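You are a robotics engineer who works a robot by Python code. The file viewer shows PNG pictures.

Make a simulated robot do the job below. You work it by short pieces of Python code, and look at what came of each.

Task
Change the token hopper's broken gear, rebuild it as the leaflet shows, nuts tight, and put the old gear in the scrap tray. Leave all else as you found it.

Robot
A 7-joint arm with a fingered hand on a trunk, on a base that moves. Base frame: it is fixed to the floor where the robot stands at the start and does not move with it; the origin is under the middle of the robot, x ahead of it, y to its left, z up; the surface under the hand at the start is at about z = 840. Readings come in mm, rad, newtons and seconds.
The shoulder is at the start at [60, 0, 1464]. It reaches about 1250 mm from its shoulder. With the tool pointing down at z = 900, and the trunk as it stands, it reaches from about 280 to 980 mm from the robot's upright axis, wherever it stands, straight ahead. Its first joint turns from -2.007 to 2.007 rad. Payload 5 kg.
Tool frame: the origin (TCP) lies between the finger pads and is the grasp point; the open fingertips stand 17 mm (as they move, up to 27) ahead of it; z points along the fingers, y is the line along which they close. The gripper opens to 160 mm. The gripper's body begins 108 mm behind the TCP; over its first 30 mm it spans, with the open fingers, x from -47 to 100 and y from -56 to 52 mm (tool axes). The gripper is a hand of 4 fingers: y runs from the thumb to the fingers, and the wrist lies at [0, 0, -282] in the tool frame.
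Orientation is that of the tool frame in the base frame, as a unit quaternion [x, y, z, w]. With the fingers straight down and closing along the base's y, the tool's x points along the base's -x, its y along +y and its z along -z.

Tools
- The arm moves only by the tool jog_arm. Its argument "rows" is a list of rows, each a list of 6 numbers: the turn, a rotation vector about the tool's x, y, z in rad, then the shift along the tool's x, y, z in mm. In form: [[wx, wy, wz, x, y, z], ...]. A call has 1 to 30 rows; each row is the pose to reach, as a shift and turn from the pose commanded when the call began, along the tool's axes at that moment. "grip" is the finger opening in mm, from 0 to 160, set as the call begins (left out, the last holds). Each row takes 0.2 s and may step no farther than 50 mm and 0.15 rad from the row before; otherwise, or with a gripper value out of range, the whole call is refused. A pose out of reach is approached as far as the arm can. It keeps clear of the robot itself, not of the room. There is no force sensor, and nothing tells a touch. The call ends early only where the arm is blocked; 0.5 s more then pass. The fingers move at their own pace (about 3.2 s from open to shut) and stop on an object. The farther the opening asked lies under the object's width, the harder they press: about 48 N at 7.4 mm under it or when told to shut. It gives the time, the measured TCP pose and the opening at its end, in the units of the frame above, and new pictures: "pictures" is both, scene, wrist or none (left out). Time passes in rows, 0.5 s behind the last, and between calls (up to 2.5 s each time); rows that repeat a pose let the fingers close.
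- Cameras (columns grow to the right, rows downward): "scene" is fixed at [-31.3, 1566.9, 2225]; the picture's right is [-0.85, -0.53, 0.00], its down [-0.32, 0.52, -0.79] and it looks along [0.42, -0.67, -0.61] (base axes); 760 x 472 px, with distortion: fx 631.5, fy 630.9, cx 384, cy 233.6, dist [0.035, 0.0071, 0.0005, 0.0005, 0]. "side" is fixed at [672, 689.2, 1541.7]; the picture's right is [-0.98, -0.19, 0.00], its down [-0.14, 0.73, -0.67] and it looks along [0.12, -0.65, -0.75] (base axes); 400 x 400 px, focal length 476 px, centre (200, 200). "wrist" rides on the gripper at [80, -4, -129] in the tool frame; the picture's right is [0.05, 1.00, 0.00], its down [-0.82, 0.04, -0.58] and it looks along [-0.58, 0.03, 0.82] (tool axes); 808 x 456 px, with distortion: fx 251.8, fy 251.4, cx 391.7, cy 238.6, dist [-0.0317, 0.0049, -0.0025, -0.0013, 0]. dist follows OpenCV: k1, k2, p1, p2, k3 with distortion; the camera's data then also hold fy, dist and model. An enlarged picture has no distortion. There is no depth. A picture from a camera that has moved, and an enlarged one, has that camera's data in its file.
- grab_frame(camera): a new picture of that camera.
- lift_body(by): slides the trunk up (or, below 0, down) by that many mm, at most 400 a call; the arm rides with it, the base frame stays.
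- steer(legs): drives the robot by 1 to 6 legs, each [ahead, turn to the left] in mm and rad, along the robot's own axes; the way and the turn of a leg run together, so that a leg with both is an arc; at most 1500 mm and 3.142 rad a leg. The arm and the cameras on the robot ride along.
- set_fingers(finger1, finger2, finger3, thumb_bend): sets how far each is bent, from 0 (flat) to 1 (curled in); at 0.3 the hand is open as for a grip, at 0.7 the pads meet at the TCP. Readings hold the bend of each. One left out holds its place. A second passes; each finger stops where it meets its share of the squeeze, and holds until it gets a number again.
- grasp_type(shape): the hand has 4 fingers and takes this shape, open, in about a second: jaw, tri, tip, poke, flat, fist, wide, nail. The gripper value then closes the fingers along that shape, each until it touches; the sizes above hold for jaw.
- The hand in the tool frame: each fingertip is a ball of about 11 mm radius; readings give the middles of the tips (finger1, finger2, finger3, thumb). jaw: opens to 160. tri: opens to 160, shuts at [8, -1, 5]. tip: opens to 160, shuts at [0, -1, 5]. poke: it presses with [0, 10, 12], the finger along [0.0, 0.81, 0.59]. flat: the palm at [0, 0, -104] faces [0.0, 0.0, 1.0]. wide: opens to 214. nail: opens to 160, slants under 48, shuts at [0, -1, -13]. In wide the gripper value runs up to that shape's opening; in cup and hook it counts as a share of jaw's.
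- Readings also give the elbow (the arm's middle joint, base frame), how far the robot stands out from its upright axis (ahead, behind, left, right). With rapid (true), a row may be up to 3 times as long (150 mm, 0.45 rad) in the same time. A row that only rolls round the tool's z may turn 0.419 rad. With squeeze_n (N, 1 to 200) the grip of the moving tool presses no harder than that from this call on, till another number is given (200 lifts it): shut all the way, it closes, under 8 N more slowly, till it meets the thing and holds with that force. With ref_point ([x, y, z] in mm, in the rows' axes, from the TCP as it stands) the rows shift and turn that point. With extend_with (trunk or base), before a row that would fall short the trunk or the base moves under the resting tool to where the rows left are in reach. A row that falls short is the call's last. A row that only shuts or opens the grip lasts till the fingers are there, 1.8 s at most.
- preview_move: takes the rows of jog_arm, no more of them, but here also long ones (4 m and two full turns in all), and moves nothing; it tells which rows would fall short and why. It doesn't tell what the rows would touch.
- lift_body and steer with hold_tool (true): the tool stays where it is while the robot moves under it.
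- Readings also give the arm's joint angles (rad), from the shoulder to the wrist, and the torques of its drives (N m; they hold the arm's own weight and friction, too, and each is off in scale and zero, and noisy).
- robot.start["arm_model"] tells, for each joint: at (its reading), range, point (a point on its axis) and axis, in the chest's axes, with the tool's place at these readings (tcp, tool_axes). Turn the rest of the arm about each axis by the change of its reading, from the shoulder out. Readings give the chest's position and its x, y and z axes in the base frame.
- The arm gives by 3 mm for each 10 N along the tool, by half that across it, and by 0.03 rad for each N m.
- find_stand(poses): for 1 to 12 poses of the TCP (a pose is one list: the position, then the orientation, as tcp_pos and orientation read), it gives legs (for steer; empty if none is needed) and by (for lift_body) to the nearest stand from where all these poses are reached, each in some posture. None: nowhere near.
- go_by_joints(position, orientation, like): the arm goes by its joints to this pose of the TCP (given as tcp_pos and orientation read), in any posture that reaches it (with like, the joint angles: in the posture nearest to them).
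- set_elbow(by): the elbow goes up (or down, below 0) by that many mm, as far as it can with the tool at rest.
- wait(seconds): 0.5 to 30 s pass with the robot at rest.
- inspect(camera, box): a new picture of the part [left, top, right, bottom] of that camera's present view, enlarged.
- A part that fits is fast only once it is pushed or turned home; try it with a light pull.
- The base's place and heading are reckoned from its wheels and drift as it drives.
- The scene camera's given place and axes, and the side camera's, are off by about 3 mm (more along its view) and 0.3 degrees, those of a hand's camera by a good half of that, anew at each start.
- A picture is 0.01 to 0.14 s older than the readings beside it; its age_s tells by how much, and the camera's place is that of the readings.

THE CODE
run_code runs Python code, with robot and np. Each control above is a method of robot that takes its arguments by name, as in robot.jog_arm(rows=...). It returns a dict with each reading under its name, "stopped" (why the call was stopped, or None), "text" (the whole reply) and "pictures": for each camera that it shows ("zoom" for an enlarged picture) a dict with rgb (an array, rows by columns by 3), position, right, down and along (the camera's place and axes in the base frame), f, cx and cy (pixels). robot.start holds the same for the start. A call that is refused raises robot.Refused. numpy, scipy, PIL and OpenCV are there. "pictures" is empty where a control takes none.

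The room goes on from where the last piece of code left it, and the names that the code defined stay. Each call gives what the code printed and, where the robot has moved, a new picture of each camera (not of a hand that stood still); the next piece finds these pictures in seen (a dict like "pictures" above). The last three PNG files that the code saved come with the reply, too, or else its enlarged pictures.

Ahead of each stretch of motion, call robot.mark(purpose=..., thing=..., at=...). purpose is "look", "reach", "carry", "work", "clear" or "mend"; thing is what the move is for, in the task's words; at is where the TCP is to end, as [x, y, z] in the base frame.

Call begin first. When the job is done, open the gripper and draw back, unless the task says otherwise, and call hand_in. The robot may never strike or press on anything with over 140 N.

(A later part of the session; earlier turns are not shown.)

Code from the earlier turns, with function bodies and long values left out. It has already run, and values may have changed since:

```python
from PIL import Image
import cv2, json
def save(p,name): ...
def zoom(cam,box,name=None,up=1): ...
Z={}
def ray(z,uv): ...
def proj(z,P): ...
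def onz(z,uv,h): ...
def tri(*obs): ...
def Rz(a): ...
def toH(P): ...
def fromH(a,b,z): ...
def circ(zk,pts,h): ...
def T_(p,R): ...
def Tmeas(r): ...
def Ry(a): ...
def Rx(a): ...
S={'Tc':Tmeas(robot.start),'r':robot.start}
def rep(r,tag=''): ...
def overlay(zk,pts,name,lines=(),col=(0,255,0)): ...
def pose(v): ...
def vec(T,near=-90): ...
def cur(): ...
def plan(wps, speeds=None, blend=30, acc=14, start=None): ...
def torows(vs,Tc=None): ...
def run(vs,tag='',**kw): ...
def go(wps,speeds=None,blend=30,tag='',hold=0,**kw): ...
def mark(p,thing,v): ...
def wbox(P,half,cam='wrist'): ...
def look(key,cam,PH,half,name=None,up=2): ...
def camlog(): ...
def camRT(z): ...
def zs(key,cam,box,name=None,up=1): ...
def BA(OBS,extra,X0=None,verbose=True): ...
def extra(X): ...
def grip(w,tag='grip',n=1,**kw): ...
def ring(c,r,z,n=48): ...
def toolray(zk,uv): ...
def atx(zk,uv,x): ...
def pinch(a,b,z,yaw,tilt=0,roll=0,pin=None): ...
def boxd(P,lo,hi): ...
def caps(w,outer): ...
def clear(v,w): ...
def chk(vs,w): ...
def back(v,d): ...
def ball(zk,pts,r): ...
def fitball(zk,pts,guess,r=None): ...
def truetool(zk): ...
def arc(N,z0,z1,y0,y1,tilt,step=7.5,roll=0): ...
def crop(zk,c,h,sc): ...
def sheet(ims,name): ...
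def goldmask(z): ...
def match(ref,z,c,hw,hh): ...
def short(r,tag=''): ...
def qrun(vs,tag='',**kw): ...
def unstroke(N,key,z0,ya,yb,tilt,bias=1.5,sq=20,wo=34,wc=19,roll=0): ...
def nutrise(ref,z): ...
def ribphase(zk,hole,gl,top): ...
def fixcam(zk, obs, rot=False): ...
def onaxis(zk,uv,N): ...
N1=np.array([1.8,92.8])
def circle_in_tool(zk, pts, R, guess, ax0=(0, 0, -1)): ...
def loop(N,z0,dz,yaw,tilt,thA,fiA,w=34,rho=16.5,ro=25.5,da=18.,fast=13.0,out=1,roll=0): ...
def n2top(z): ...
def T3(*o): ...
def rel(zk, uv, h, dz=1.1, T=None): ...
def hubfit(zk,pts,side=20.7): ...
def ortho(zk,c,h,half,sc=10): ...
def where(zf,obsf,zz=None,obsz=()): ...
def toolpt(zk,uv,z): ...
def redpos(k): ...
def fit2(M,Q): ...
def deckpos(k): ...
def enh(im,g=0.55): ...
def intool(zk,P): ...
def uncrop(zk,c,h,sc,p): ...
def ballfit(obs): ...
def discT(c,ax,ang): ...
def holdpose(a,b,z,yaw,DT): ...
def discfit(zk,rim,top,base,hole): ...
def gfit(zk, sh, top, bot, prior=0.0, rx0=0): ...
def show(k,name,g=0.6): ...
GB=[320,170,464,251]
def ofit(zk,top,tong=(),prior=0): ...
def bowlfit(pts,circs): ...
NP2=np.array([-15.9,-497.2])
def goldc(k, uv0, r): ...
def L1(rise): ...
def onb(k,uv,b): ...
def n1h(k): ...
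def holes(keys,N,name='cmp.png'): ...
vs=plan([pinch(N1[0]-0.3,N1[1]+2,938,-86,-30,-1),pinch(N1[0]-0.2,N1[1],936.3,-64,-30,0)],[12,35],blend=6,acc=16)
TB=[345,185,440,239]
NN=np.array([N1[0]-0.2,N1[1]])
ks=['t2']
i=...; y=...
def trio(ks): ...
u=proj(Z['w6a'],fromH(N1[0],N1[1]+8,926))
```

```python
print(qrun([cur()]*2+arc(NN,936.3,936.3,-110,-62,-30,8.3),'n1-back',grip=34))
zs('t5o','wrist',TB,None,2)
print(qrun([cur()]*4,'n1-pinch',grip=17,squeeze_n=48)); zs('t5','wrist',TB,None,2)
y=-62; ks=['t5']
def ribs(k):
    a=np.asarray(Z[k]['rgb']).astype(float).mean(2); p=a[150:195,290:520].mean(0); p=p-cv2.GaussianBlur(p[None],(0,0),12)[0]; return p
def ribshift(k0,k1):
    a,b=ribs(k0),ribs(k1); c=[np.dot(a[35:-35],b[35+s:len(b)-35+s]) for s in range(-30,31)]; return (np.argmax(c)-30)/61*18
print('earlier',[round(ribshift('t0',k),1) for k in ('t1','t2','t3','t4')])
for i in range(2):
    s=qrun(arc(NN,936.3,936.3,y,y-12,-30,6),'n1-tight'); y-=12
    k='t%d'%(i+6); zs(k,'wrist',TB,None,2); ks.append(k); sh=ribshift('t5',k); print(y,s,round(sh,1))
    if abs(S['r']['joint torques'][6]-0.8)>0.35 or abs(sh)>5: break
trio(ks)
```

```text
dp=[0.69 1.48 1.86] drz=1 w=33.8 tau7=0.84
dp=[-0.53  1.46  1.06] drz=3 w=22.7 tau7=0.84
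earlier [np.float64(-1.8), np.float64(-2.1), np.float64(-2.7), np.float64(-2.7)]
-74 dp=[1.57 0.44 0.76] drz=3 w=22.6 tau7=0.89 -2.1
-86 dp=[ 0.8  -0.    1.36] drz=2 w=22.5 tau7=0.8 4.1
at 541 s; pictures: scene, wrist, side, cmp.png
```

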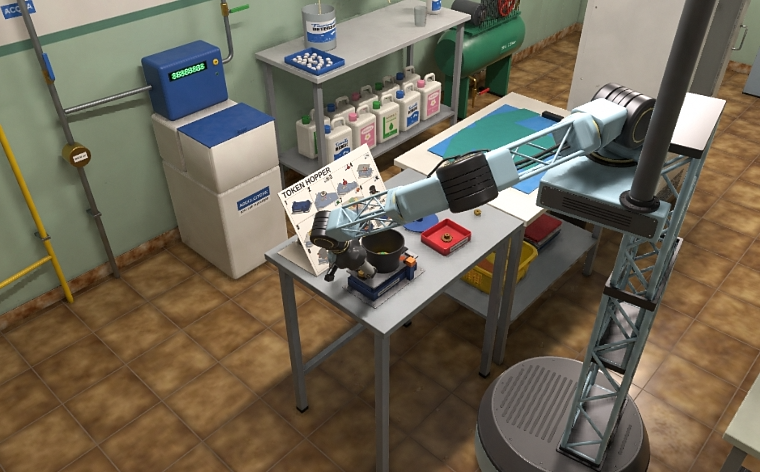

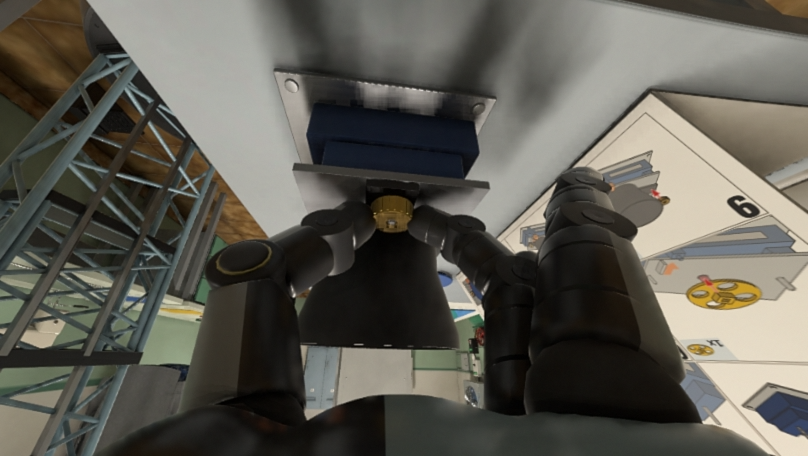

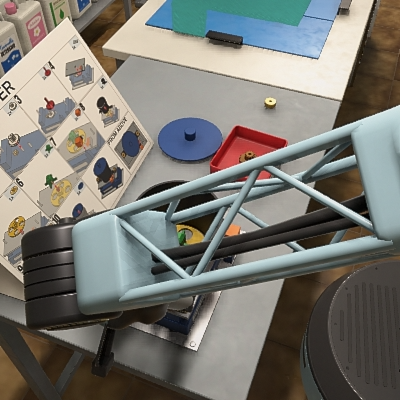

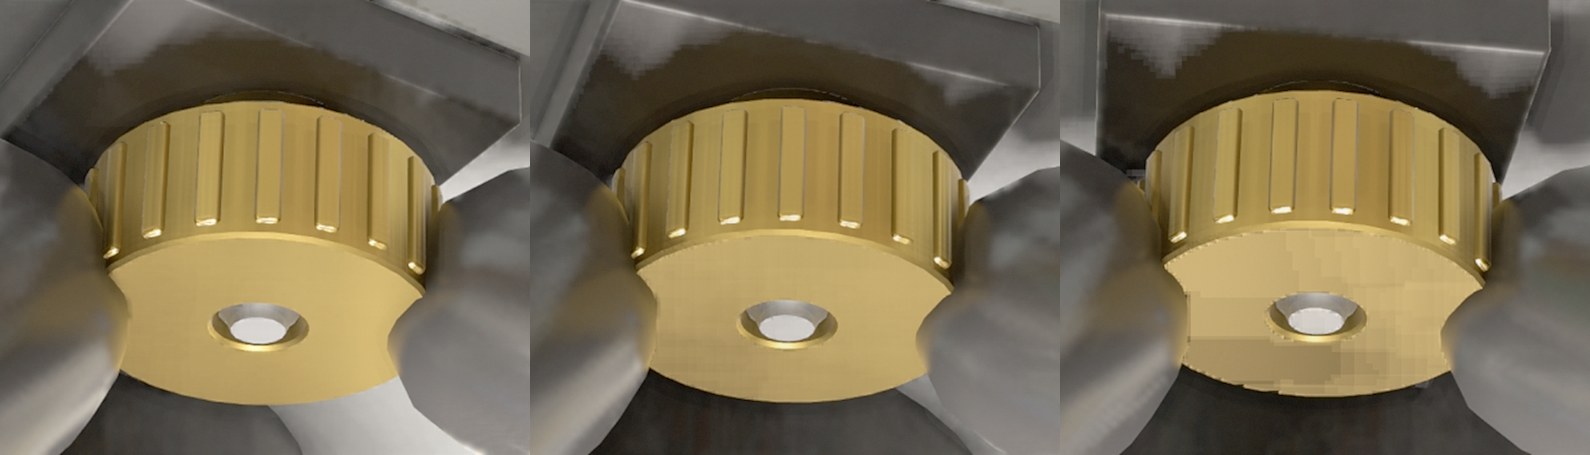

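```python
s=qrun(arc(NN,936.3,936.3,y,y-7,-30,7),'n1-tight'); y-=7
zs('t8','wrist',TB,None,2); print(y,s,round(ribshift('t7','t8'),1),S['r']['fingertips'])
trio(['t6','t7','t8'])
```

```text
-93 dp=[0.82 0.15 1.36] drz=3 w=22.5 tau7=0.9 -3.2 [[30.8, 102.1, 2.2], [-0.1, 18.5, 5.3], [-29.5, 95.0, 4.8], [0.3, -21.6, 2.8]]
at 542 s; pictures: scene, wrist, side, cmp.png
```

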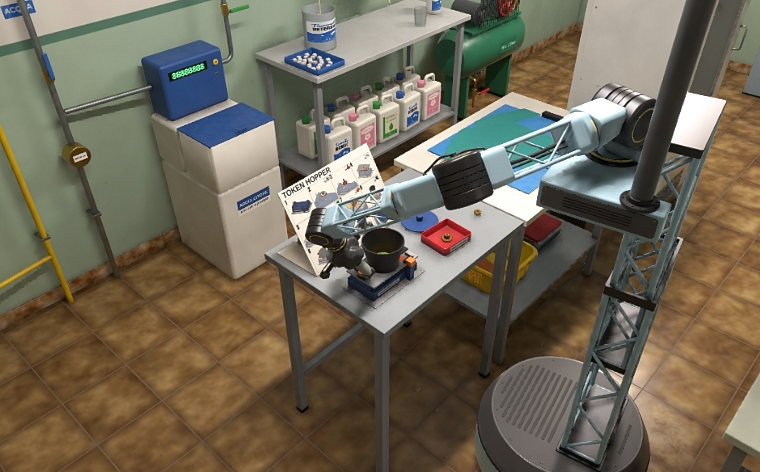

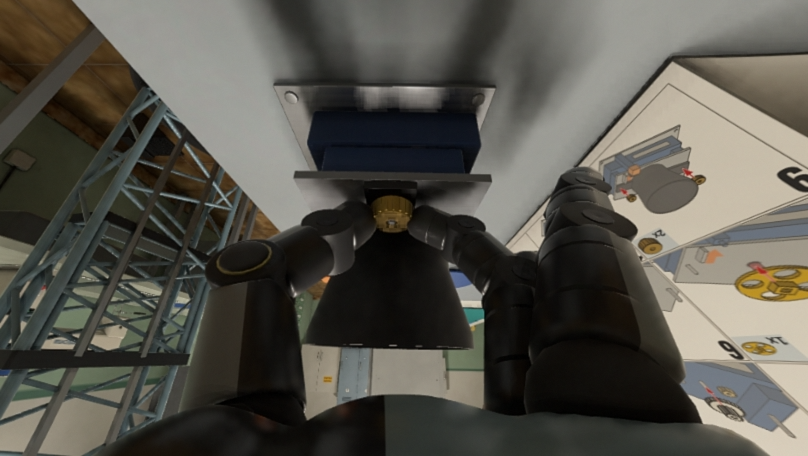

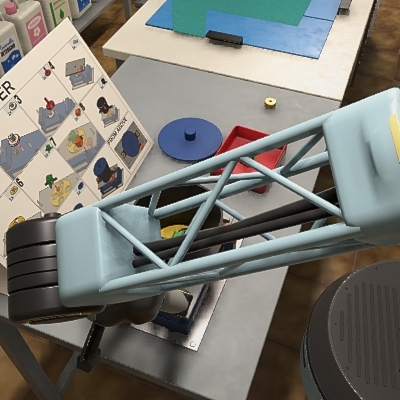

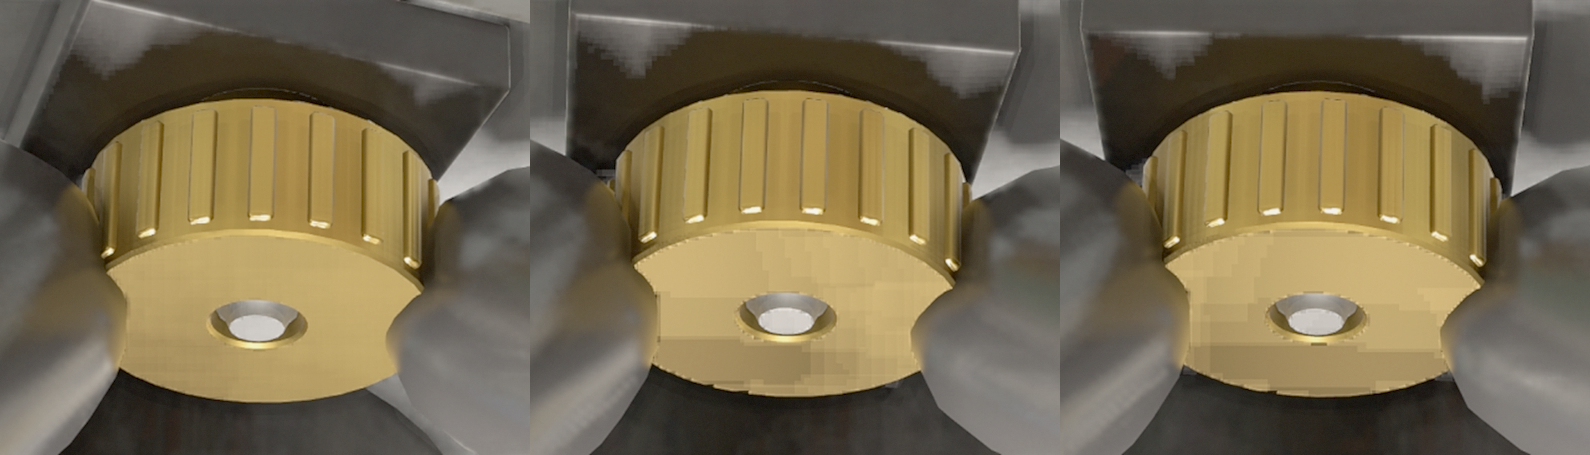

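```python
def ribang(k,N,zc=934.2,R=13.15):
    # phase of the ribs in the hopper frame, from the nut's side facing the camera
    z=Z[k]; a=np.asarray(z['rgb']).astype(np.float32).mean(2); up=z['up']
    m=goldmask(z); ys,xs=np.nonzero(m)
    cam=toH(camRT(z)[1]); t0=np.arctan2(cam[1]-N[1],cam[0]-N[0]); t=t0+np.radians(np.linspace(-45,45,361))
    return t0,t
for k in ('w6a','w6b','w6c','n1_0','n1_1'):
    print(k,vec(truetool(k),-90).round(1),Z[k]['f'])
ims=[]
for k in ('w6b','w6c','t8'):
    z=Z[k]; u=proj(z,fromH(*N1,936)); dist=np.linalg.norm(camRT(z)[1]-fromH(*N1,938)); h=15*z['f']/dist
    ims.append(enh(crop(k,u,h,265/h),0.6))
sheet(ims,'a.png')
holes(('w6b','w6c','t8'),N1)
```

```text
w6a [   2.    94.   940.4 -110.   -30.1    0.1] 1425.0
w6b [   2.    93.7  940.3 -110.2  -30.1   -0.2] 1425.0
w6c [  1.1  95.  941.  -44.3 -29.9   0.2] 1426.6
n1_0 [  1.2  94.5 941.3 -42.8 -30.2   0.3] 1265.9
n1_1 [ -1.1  92.8 942.8 -43.  -29.9  -0.1] 1265.9
at 542 s; pictures: a.png, cmp.png
```

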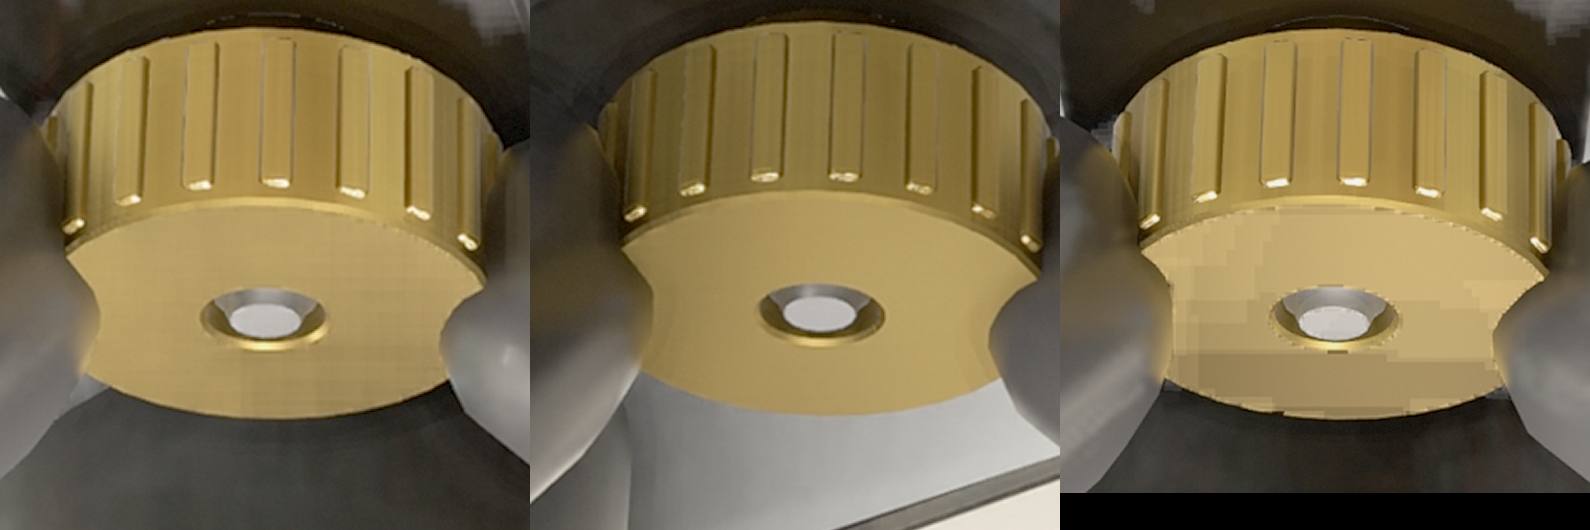

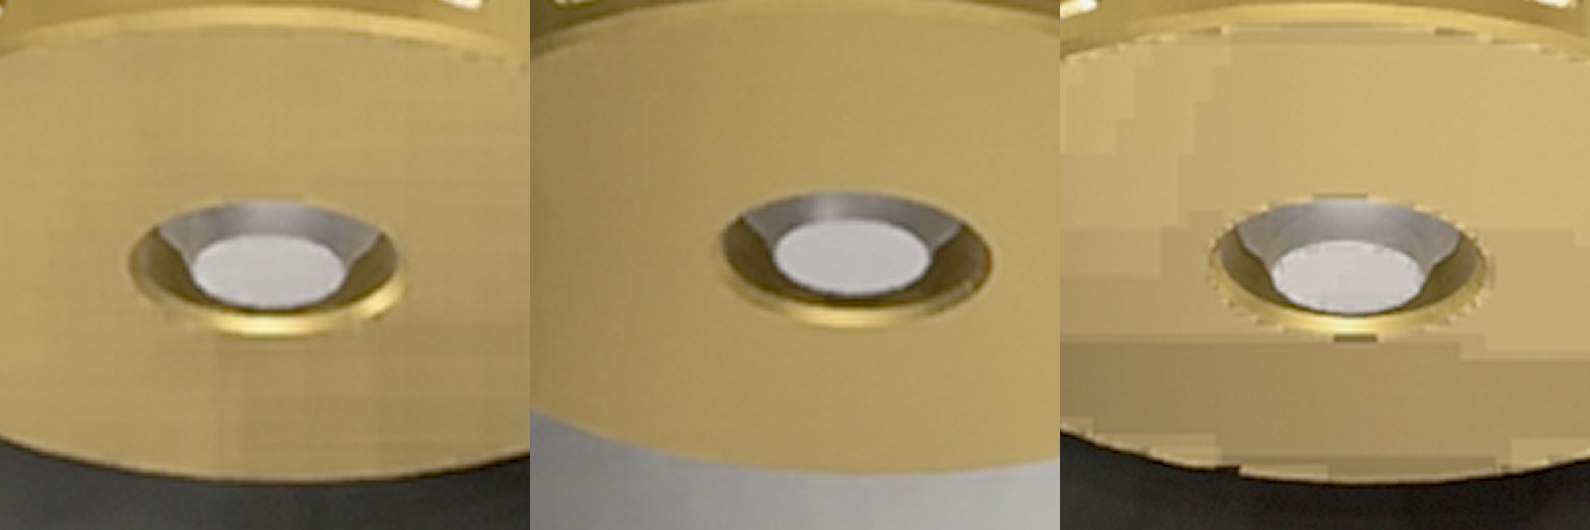

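```python
s=qrun([cur()]*2+arc(NN,936.3,936.3,y,y-8,-30,8),'n1-tight',grip=0,squeeze_n=48); y-=8
zs('t9','wrist',TB,None,2); print(y,s,round(ribshift('t8','t9'),1),S['r']['fingertips'])
trio(['t7','t8','t9'])
```

```text
-101 dp=[0.53 0.18 1.36] drz=4 w=22.0 tau7=0.92 -0.3 [[30.8, 102.1, 2.2], [-0.1, 18.5, 5.3], [-29.5, 95.0, 4.8], [0.3, -21.6, 2.8]]
at 543 s; pictures: scene, wrist, side, cmp.png
```

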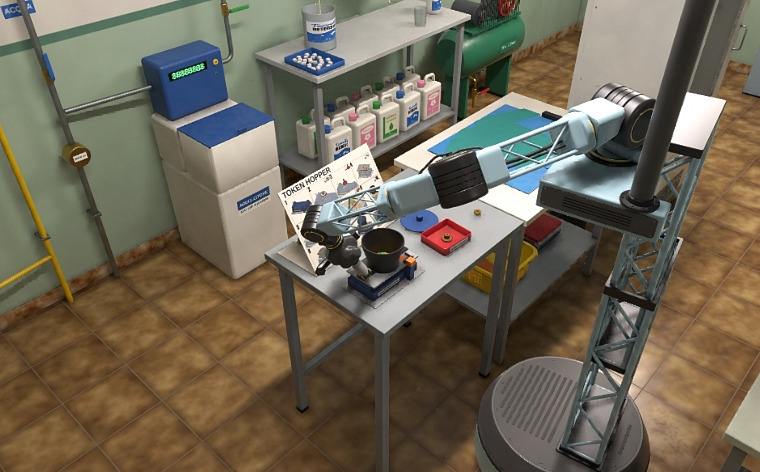

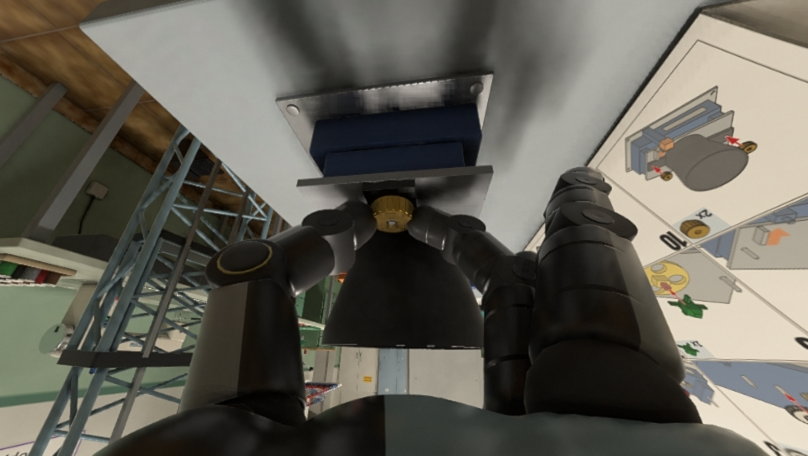

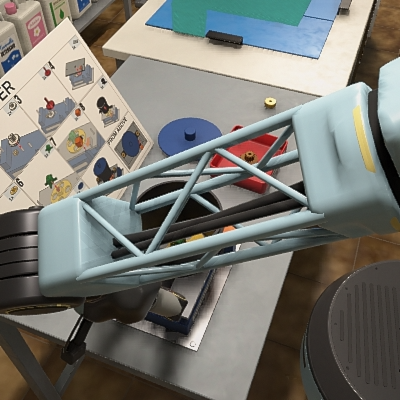

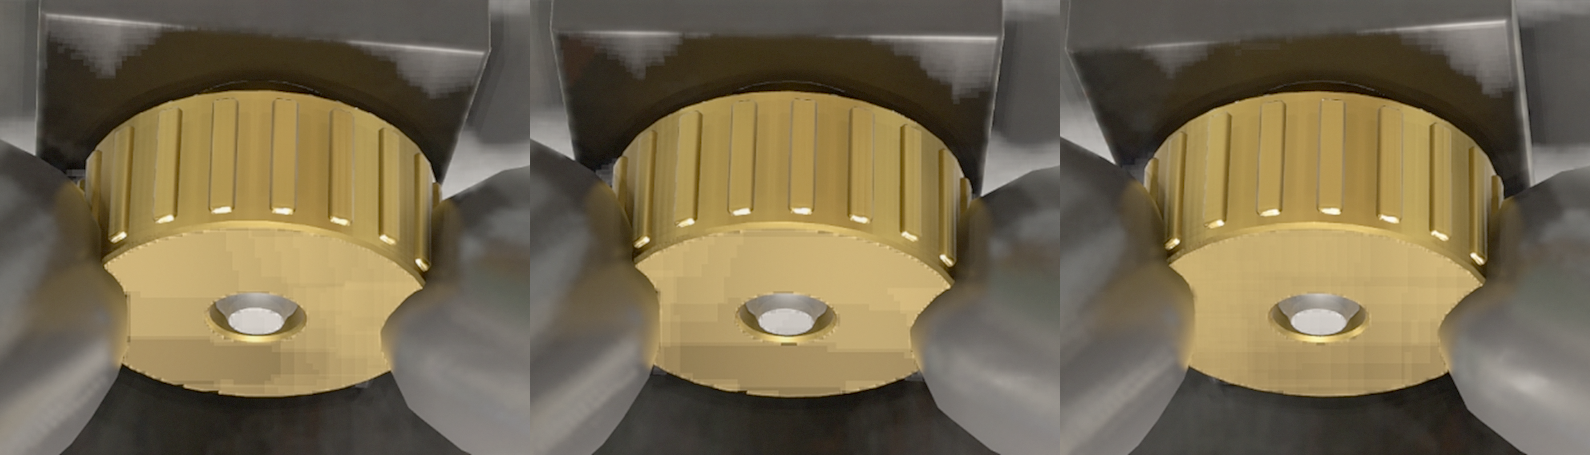

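```python
def tstep(NN,z,d,tilt,key,prev,roll=0):
    y0=cur()[3]; s=qrun(arc(NN,z,z,y0,y0-d,tilt,d,roll) if d<=8.4 else arc(NN,z,z,y0,y0-d,tilt,d/2,roll),'tight')
    zs(key,'wrist',TB,None,2); sh=ribshift(prev,key); print(round(y0-d),s,'slip',round(sh,1),S['r']['joint torques'][4:6]); return sh,S['r']['joint torques'][6]
sh,tq=tstep(NN,936.3,8,-30,'t10','t9'); ks=['t9','t10']
if sh>-5 and tq<1.25:
    print(qrun([cur()]*2+arc(NN,936.3,936.0,-109,-60,-30,8.3),'n1-back',grip=34))
    print(qrun([cur()]*5,'n1-pinch',grip=0,squeeze_n=48)); zs('t11','wrist',TB,None,2); ks=['t11']
    for i in range(4):
        k='t%d'%(12+i); sh,tq=tstep(NN,936.0,12,-30,k,ks[-1]); ks.append(k)
        if abs(sh)>5 or tq>1.25: break
trio(ks[-3:]); holes(('w6b','t9',ks[-1]),N1,'a.png')
```

```text
-109 dp=[-0.35 -0.87  1.26] drz=7 w=22.0 tau7=0.72 slip -1.2 [-0.71, 0.41]
dp=[1.35 0.51 1.56] drz=2 w=32.9 tau7=0.85
dp=[ 1.88 -1.22  0.16] drz=-1 w=22.5 tau7=0.78
-72 dp=[ 1.55 -2.81  0.16] drz=5 w=22.2 tau7=0.78 slip -6.2 [0.62, -0.59]
at 550 s; pictures: scene, wrist, side, cmp.png, a.png
```

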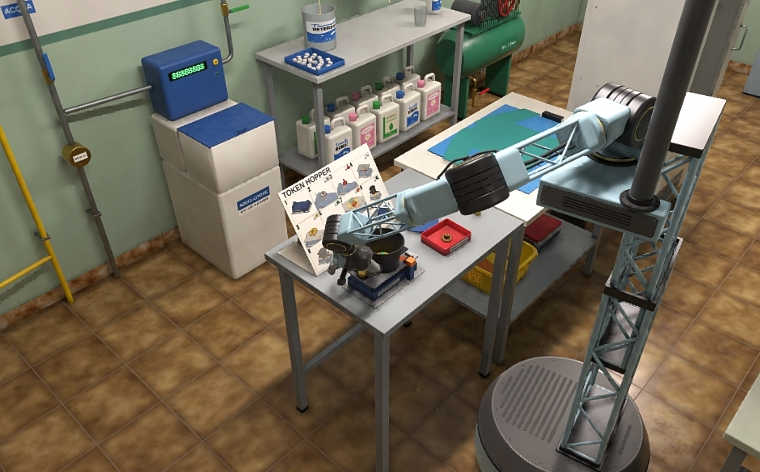

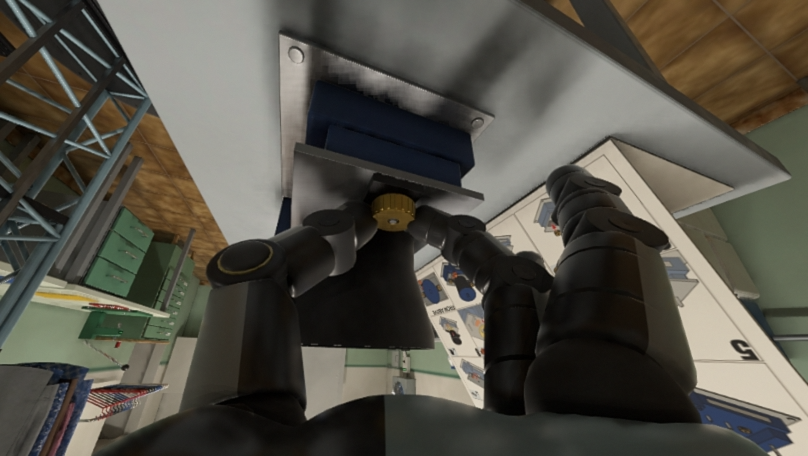

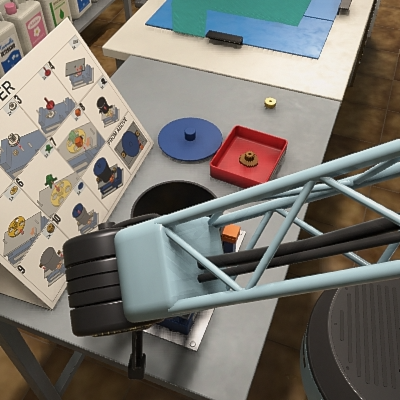

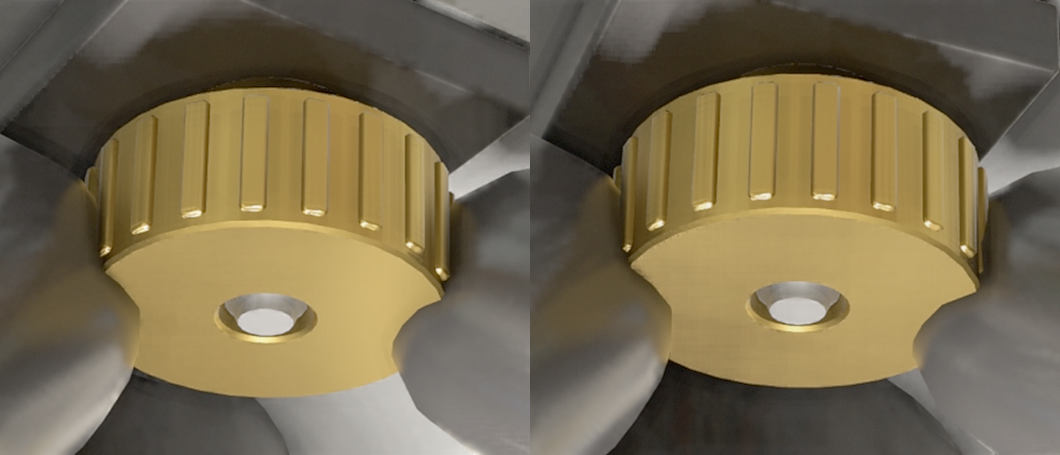

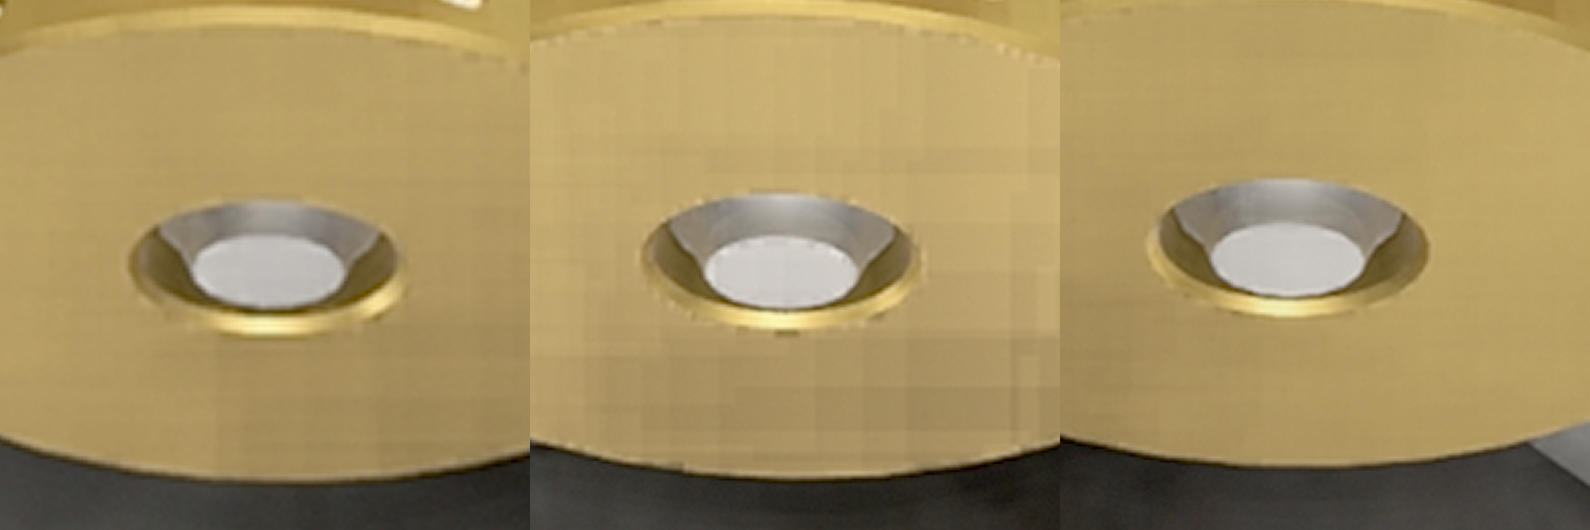

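```python
c=cur(); PN2=(1.0,-0.8,4.8)
P2=pinch(*NP2,865.6,-76,29,0,pin=PN2)
b1=back(c,45)
vs=plan([b1,(0,125,1060,-78,-14,0),(-5,-150,1065,-78,10,0),P2+[0,-6,70,0,0,0],P2+[0,0,14,0,0,0]],[18,40,46,46,20],blend=[18,50,80,35])
chk(vs,36); print(np.round(vs,0)[:,:5].tolist())
print(robot.preview_move(rows=torows(vs))['text'][:100])
cp=caps(36,1); T=pose(P2); Pz=toH(cp[:,:3]@T[:3,:3].T+T[:3,3])[:,2]-cp[:,3]; print(np.sort(Pz)[:8].round(1))
```

```text
23 rows; clearance bowl,deck,orange,rib,leaflet,table,boxes [ 25.4  11.8 111.4 121.4  92.7   1.5  21.7] [ 0  0  8  8  0 22  0]
[[-1.0, 100.0, 949.0, -72.0, -30.0], [-3.0, 108.0, 963.0, -72.0, -30.0], [-5.0, 116.0, 985.0, -73.0, -28.0], [-3.0, 120.0, 1016.0, -75.0, -23.0], [-1.0, 115.0, 1045.0, -77.0, -16.0], [-1.0, 80.0, 1061.0, -78.0, -10.0], [-2.0, 36.0, 1062.0, -78.0, -6.0], [-2.0, -8.0, 1062.0, -78.0, -2.0], [-3.0, -52.0, 1063.0, -78.0, 1.0], [-4.0, -96.0, 1063.0, -78.0, 5.0], [-5.0, -140.0, 1059.0, -78.0, 9.0], [-6.0, -183.0, 1051.0, -78.0, 12.0], [-7.0, -225.0, 1038.0, -78.0, 14.0], [-8.0, -267.0, 1024.0, -77.0, 16.0], [-9.0, -308.0, 1009.0, -77.0, 18.0], [-10.0, -350.0, 995.0, -77.0, 21.0], [-11.0, -391.0, 980.0, -77.0, 23.0], [-12.0, -433.0, 965.0, -76.0, 25.0], [-13.0, -474.0, 951.0, -76.0, 27.0], [-14.0, -500.0, 931.0, -76.0, 29.0], [-14.0, -503.0, 910.0, -76.0, 29.0], [-14.0, -501.0, 892.0, -76.0, 29.0], [-14.0, -500.0, 883.0, -76.0, 29.0]]
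every row is in reach
fingertips at the last pose, as now bent (base frame): [[778.0, -199.0, 896.0]
[853.9 854.3 855.5 855.8 856.1 857.5 857.7 858. ]
at 550 s; pictures: scene, wrist, side
```

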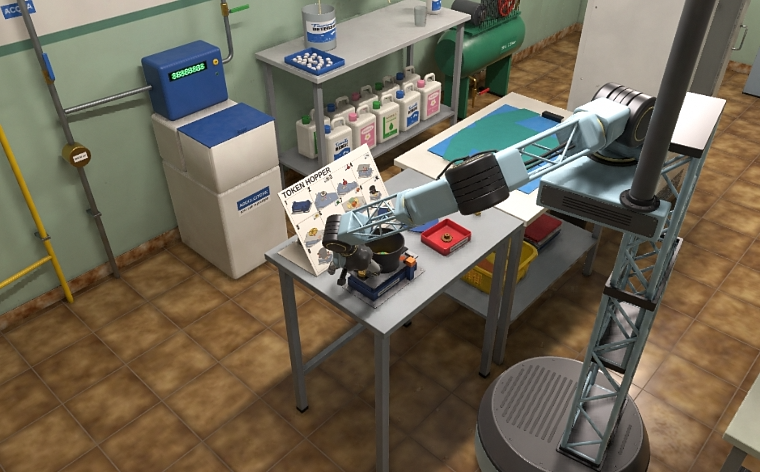

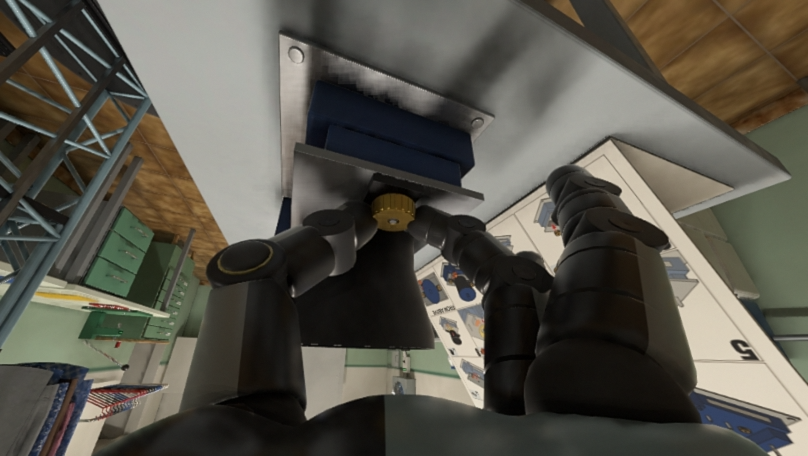

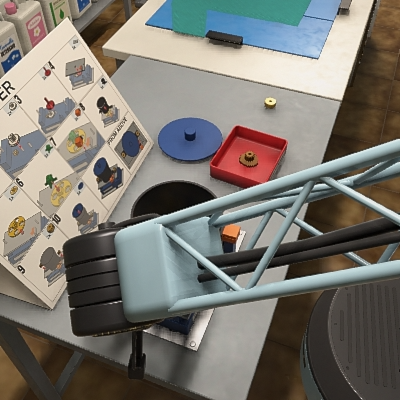

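```python
mark('clear','first nut',b1)
run([c]*2,'n1-release',grip=36)
zs('t13','wrist',TB,None,2)
run(vs[:3],'n1-clear')
look('cn20','scene',(*N1,935),12,None,2)
mark('reach','second nut',P2)
run(vs[3:],'n2-hover')
zs('wm1','wrist',GB,None,2); show('wm1','a.png',0.8)
look('cn21','scene',(*N1,935),10,None,2); show('cn21','b.png',0.7)
```

```text
[n1-release] t=551.8 H=[  1.78  94.19 941.3 ] dpH=[ 0.82 -0.61  1.66] drH(mrad)=[-0.13 -3.82  1.57] w=37.5 stop=None
    tips [[29.4, 123.8, -13.8], [-0.4, 29.0, 6.2], [-30.3, 122.8, -13.3], [0.0, -31.1, 3.1]] 
    q [-1.262, 1.55, -0.902, 1.375, 0.731, 0.932, 0.23] tau [1.56, -44.3, -18.62, -2.57, -0.42, 0.11, 0.82] chest z 1475.0
[n1-clear] t=552.9 H=[ -4.49 116.51 987.1 ] dpH=[0.72 0.13 1.86] drH(mrad)=[ 4.7  -0.88  1.97] w=36.9 stop=None
    tips [[30.2, 123.8, -15.2], [-0.6, 27.9, 5.8], [-30.4, 122.2, -11.6], [0.0, -31.1, 3.1]] 
    q [-1.285, 1.468, -0.925, 1.408, 0.723, 0.977, 0.215] tau [1.44, -44.79, -19.09, -4.0, -0.52, 0.11, 0.83] chest z 1465.6
[n2-hover] t=557.3 H=[ -15.86 -499.17  885.3 ] dpH=[-1.51  0.94  1.99] drH(mrad)=[ 4.69 -0.86  0.89] w=36.9 stop=None
    tips [[30.2, 123.8, -15.2], [-0.6, 27.9, 5.8], [-30.4, 122.2, -11.6], [0.0, -31.1, 3.1]] 
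    q [0.222, 1.375, -0.536, 1.763, 1.326, 1.021, -1.763] tau [0.79, -41.63, -11.72, -1.68, 0.43, 0.93, 0.64] chest z 1467.4
at 557 s; pictures: scene, wrist, side, a.png, b.png
```

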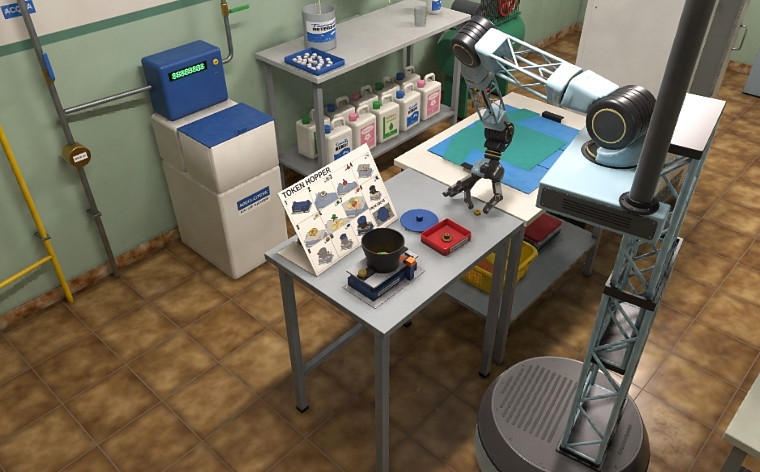

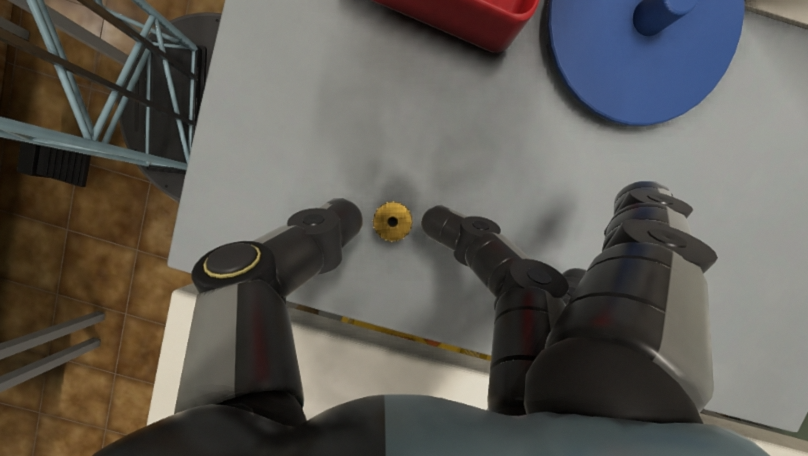

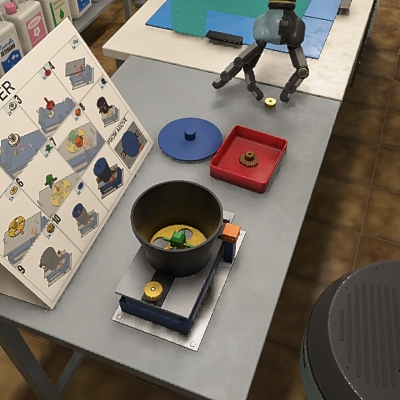

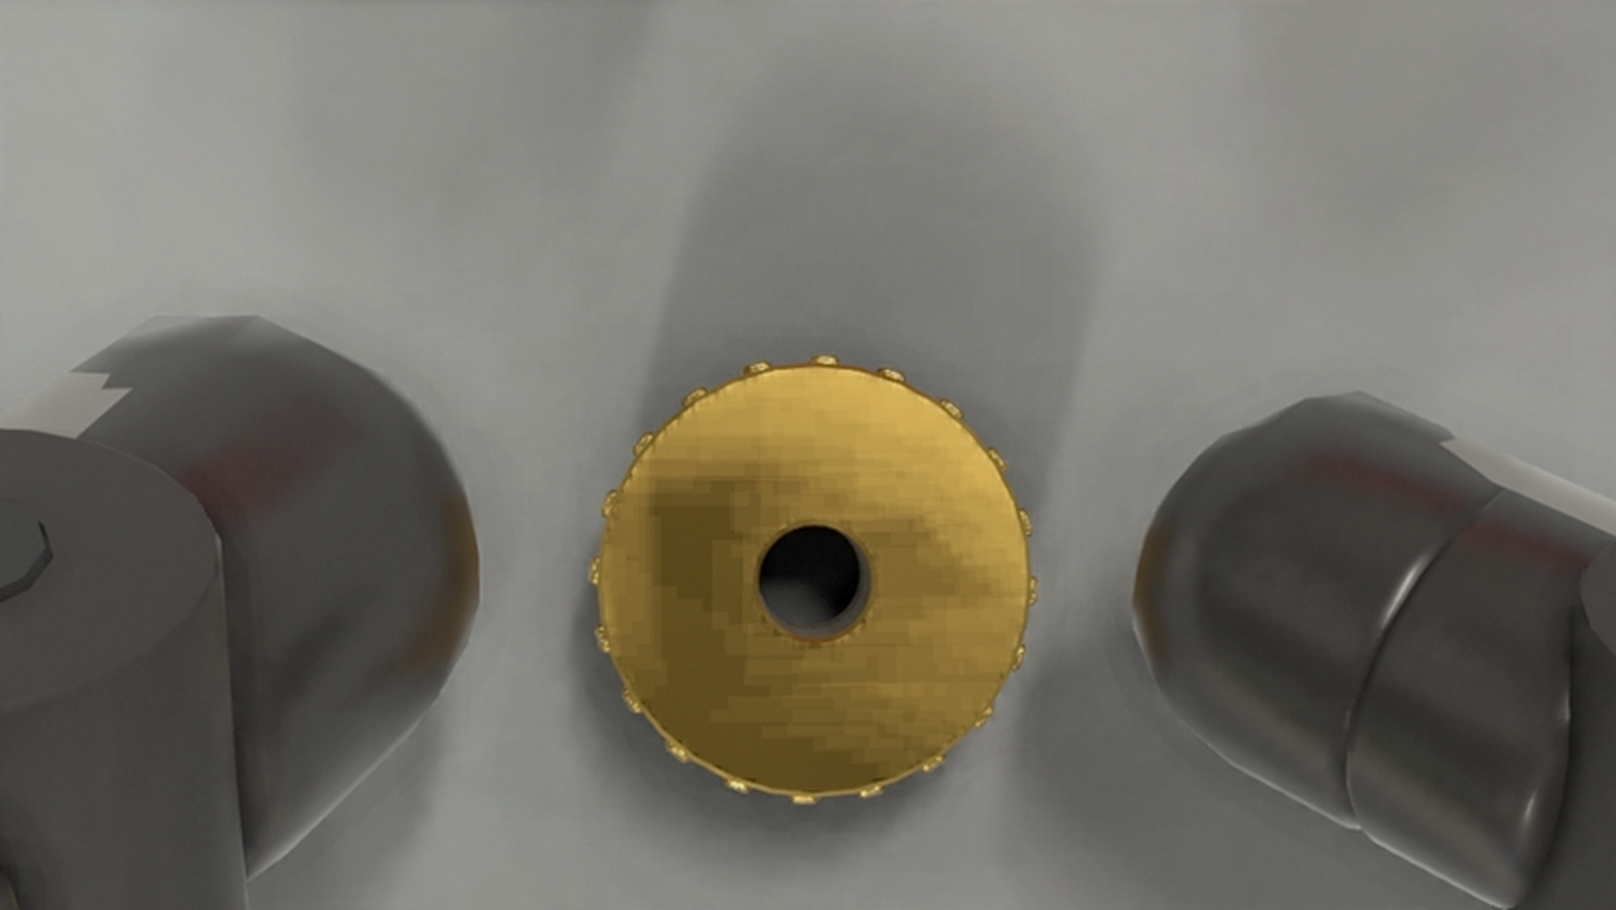

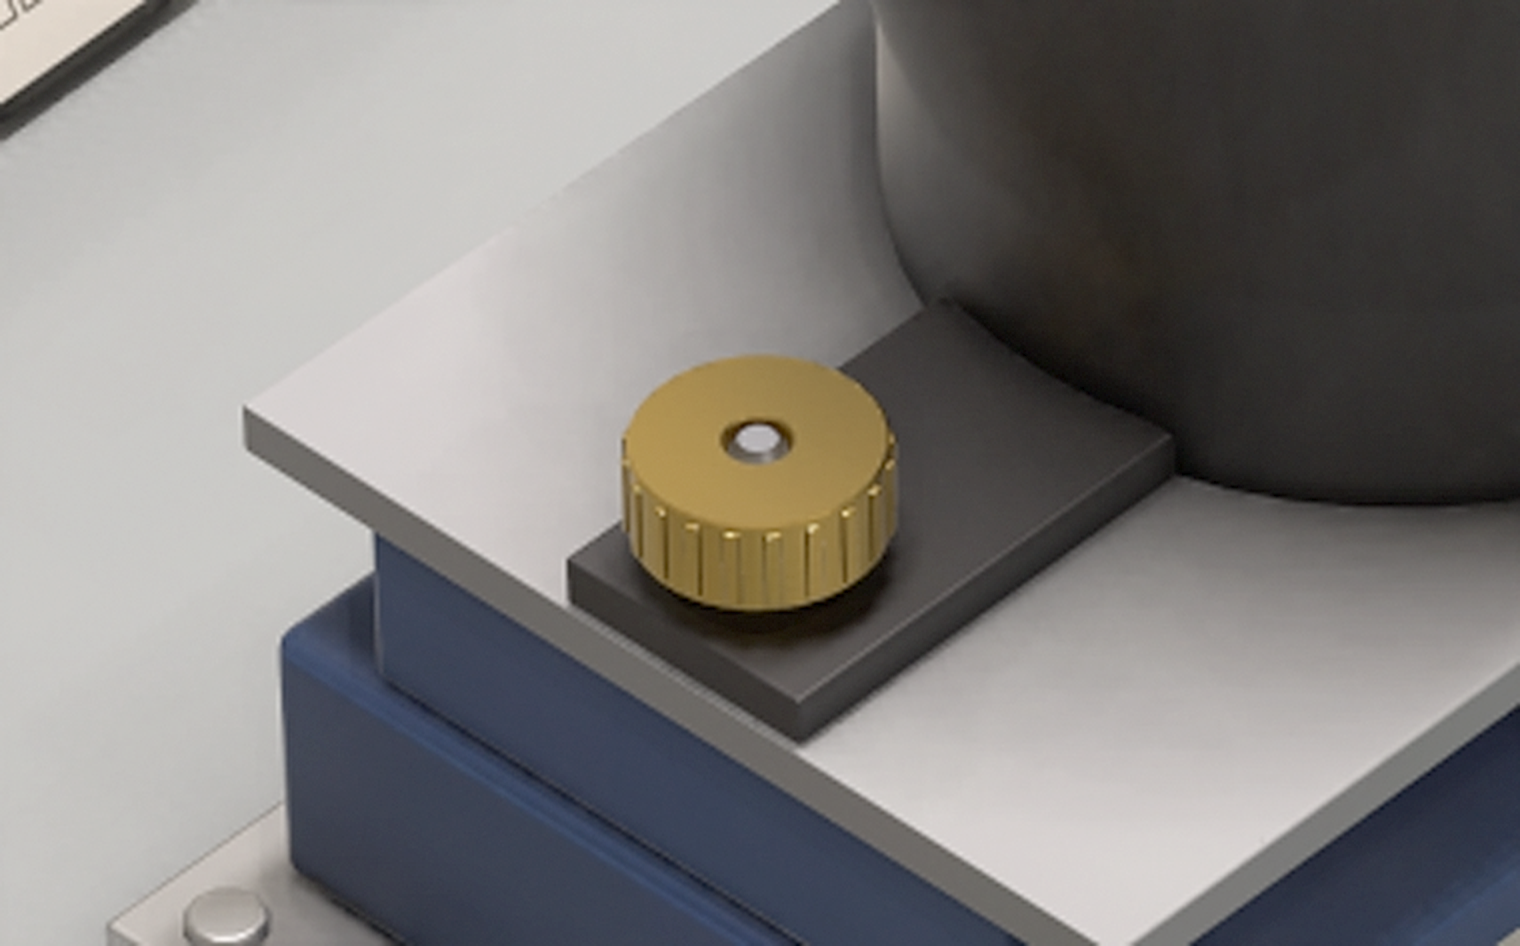

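```python
rim=[(599,580),(662,428),(815,363),(968,428),(1031,580),(968,733),(815,798),(662,733)]
for dz in (0.5,1.5,2.5):
    Pp=np.array([rel('wm1',p,867.3,dz)[:2] for p in rim]); A=np.c_[2*Pp,np.ones(len(Pp))]; s=np.linalg.lstsq(A,(Pp**2).sum(1),rcond=None)[0]; print(dz,s[:2].round(2),np.sqrt(s[2]+s[0]**2+s[1]**2).round(2))
print(toolpt('wm1',(808,588),4.8).round(2))
q=rel('wm1',(815,580),867.3,1.5)
pp=toolpt('wm1',(806,588),4.8)
P2=pinch(q[0],q[1],865.3,-76,29,0,pin=pp); print(P2.round(2))
go([P2],[6],tag='n2-down')
zs('wm2','wrist',GB,None,2); show('wm2','a.png',0.8)
look('cm2','scene',(0,-497,862),18,None,2); show('cm2','b.png',0.7)
```

```text
0.5 [ -13.9  -498.54] 12.86
1.5 [ -13.86 -498.57] 12.94
2.5 [ -13.82 -498.6 ] 13.01
[-0.89  0.04  4.8 ]
[ -13.49 -499.93  869.93  -76.     29.      0.  ]
[n2-down] t=558.4 H=[ -14.84 -499.18  871.1 ] dpH=[-1.35  0.75  1.17] drH(mrad)=[3.06 0.19 1.25] w=36.9 stop=None
    tips [[30.2, 123.8, -15.2], [-0.6, 27.9, 5.8], [-30.4, 122.2, -11.6], [0.0, -31.1, 3.1]] 
    q [0.23, 1.396, -0.524, 1.744, 1.333, 1.011, -1.763] tau [1.49, -41.17, -11.18, -1.94, 0.42, 0.88, 0.72] chest z 1467.4
at 558 s; pictures: scene, wrist, side, a.png, b.png
```

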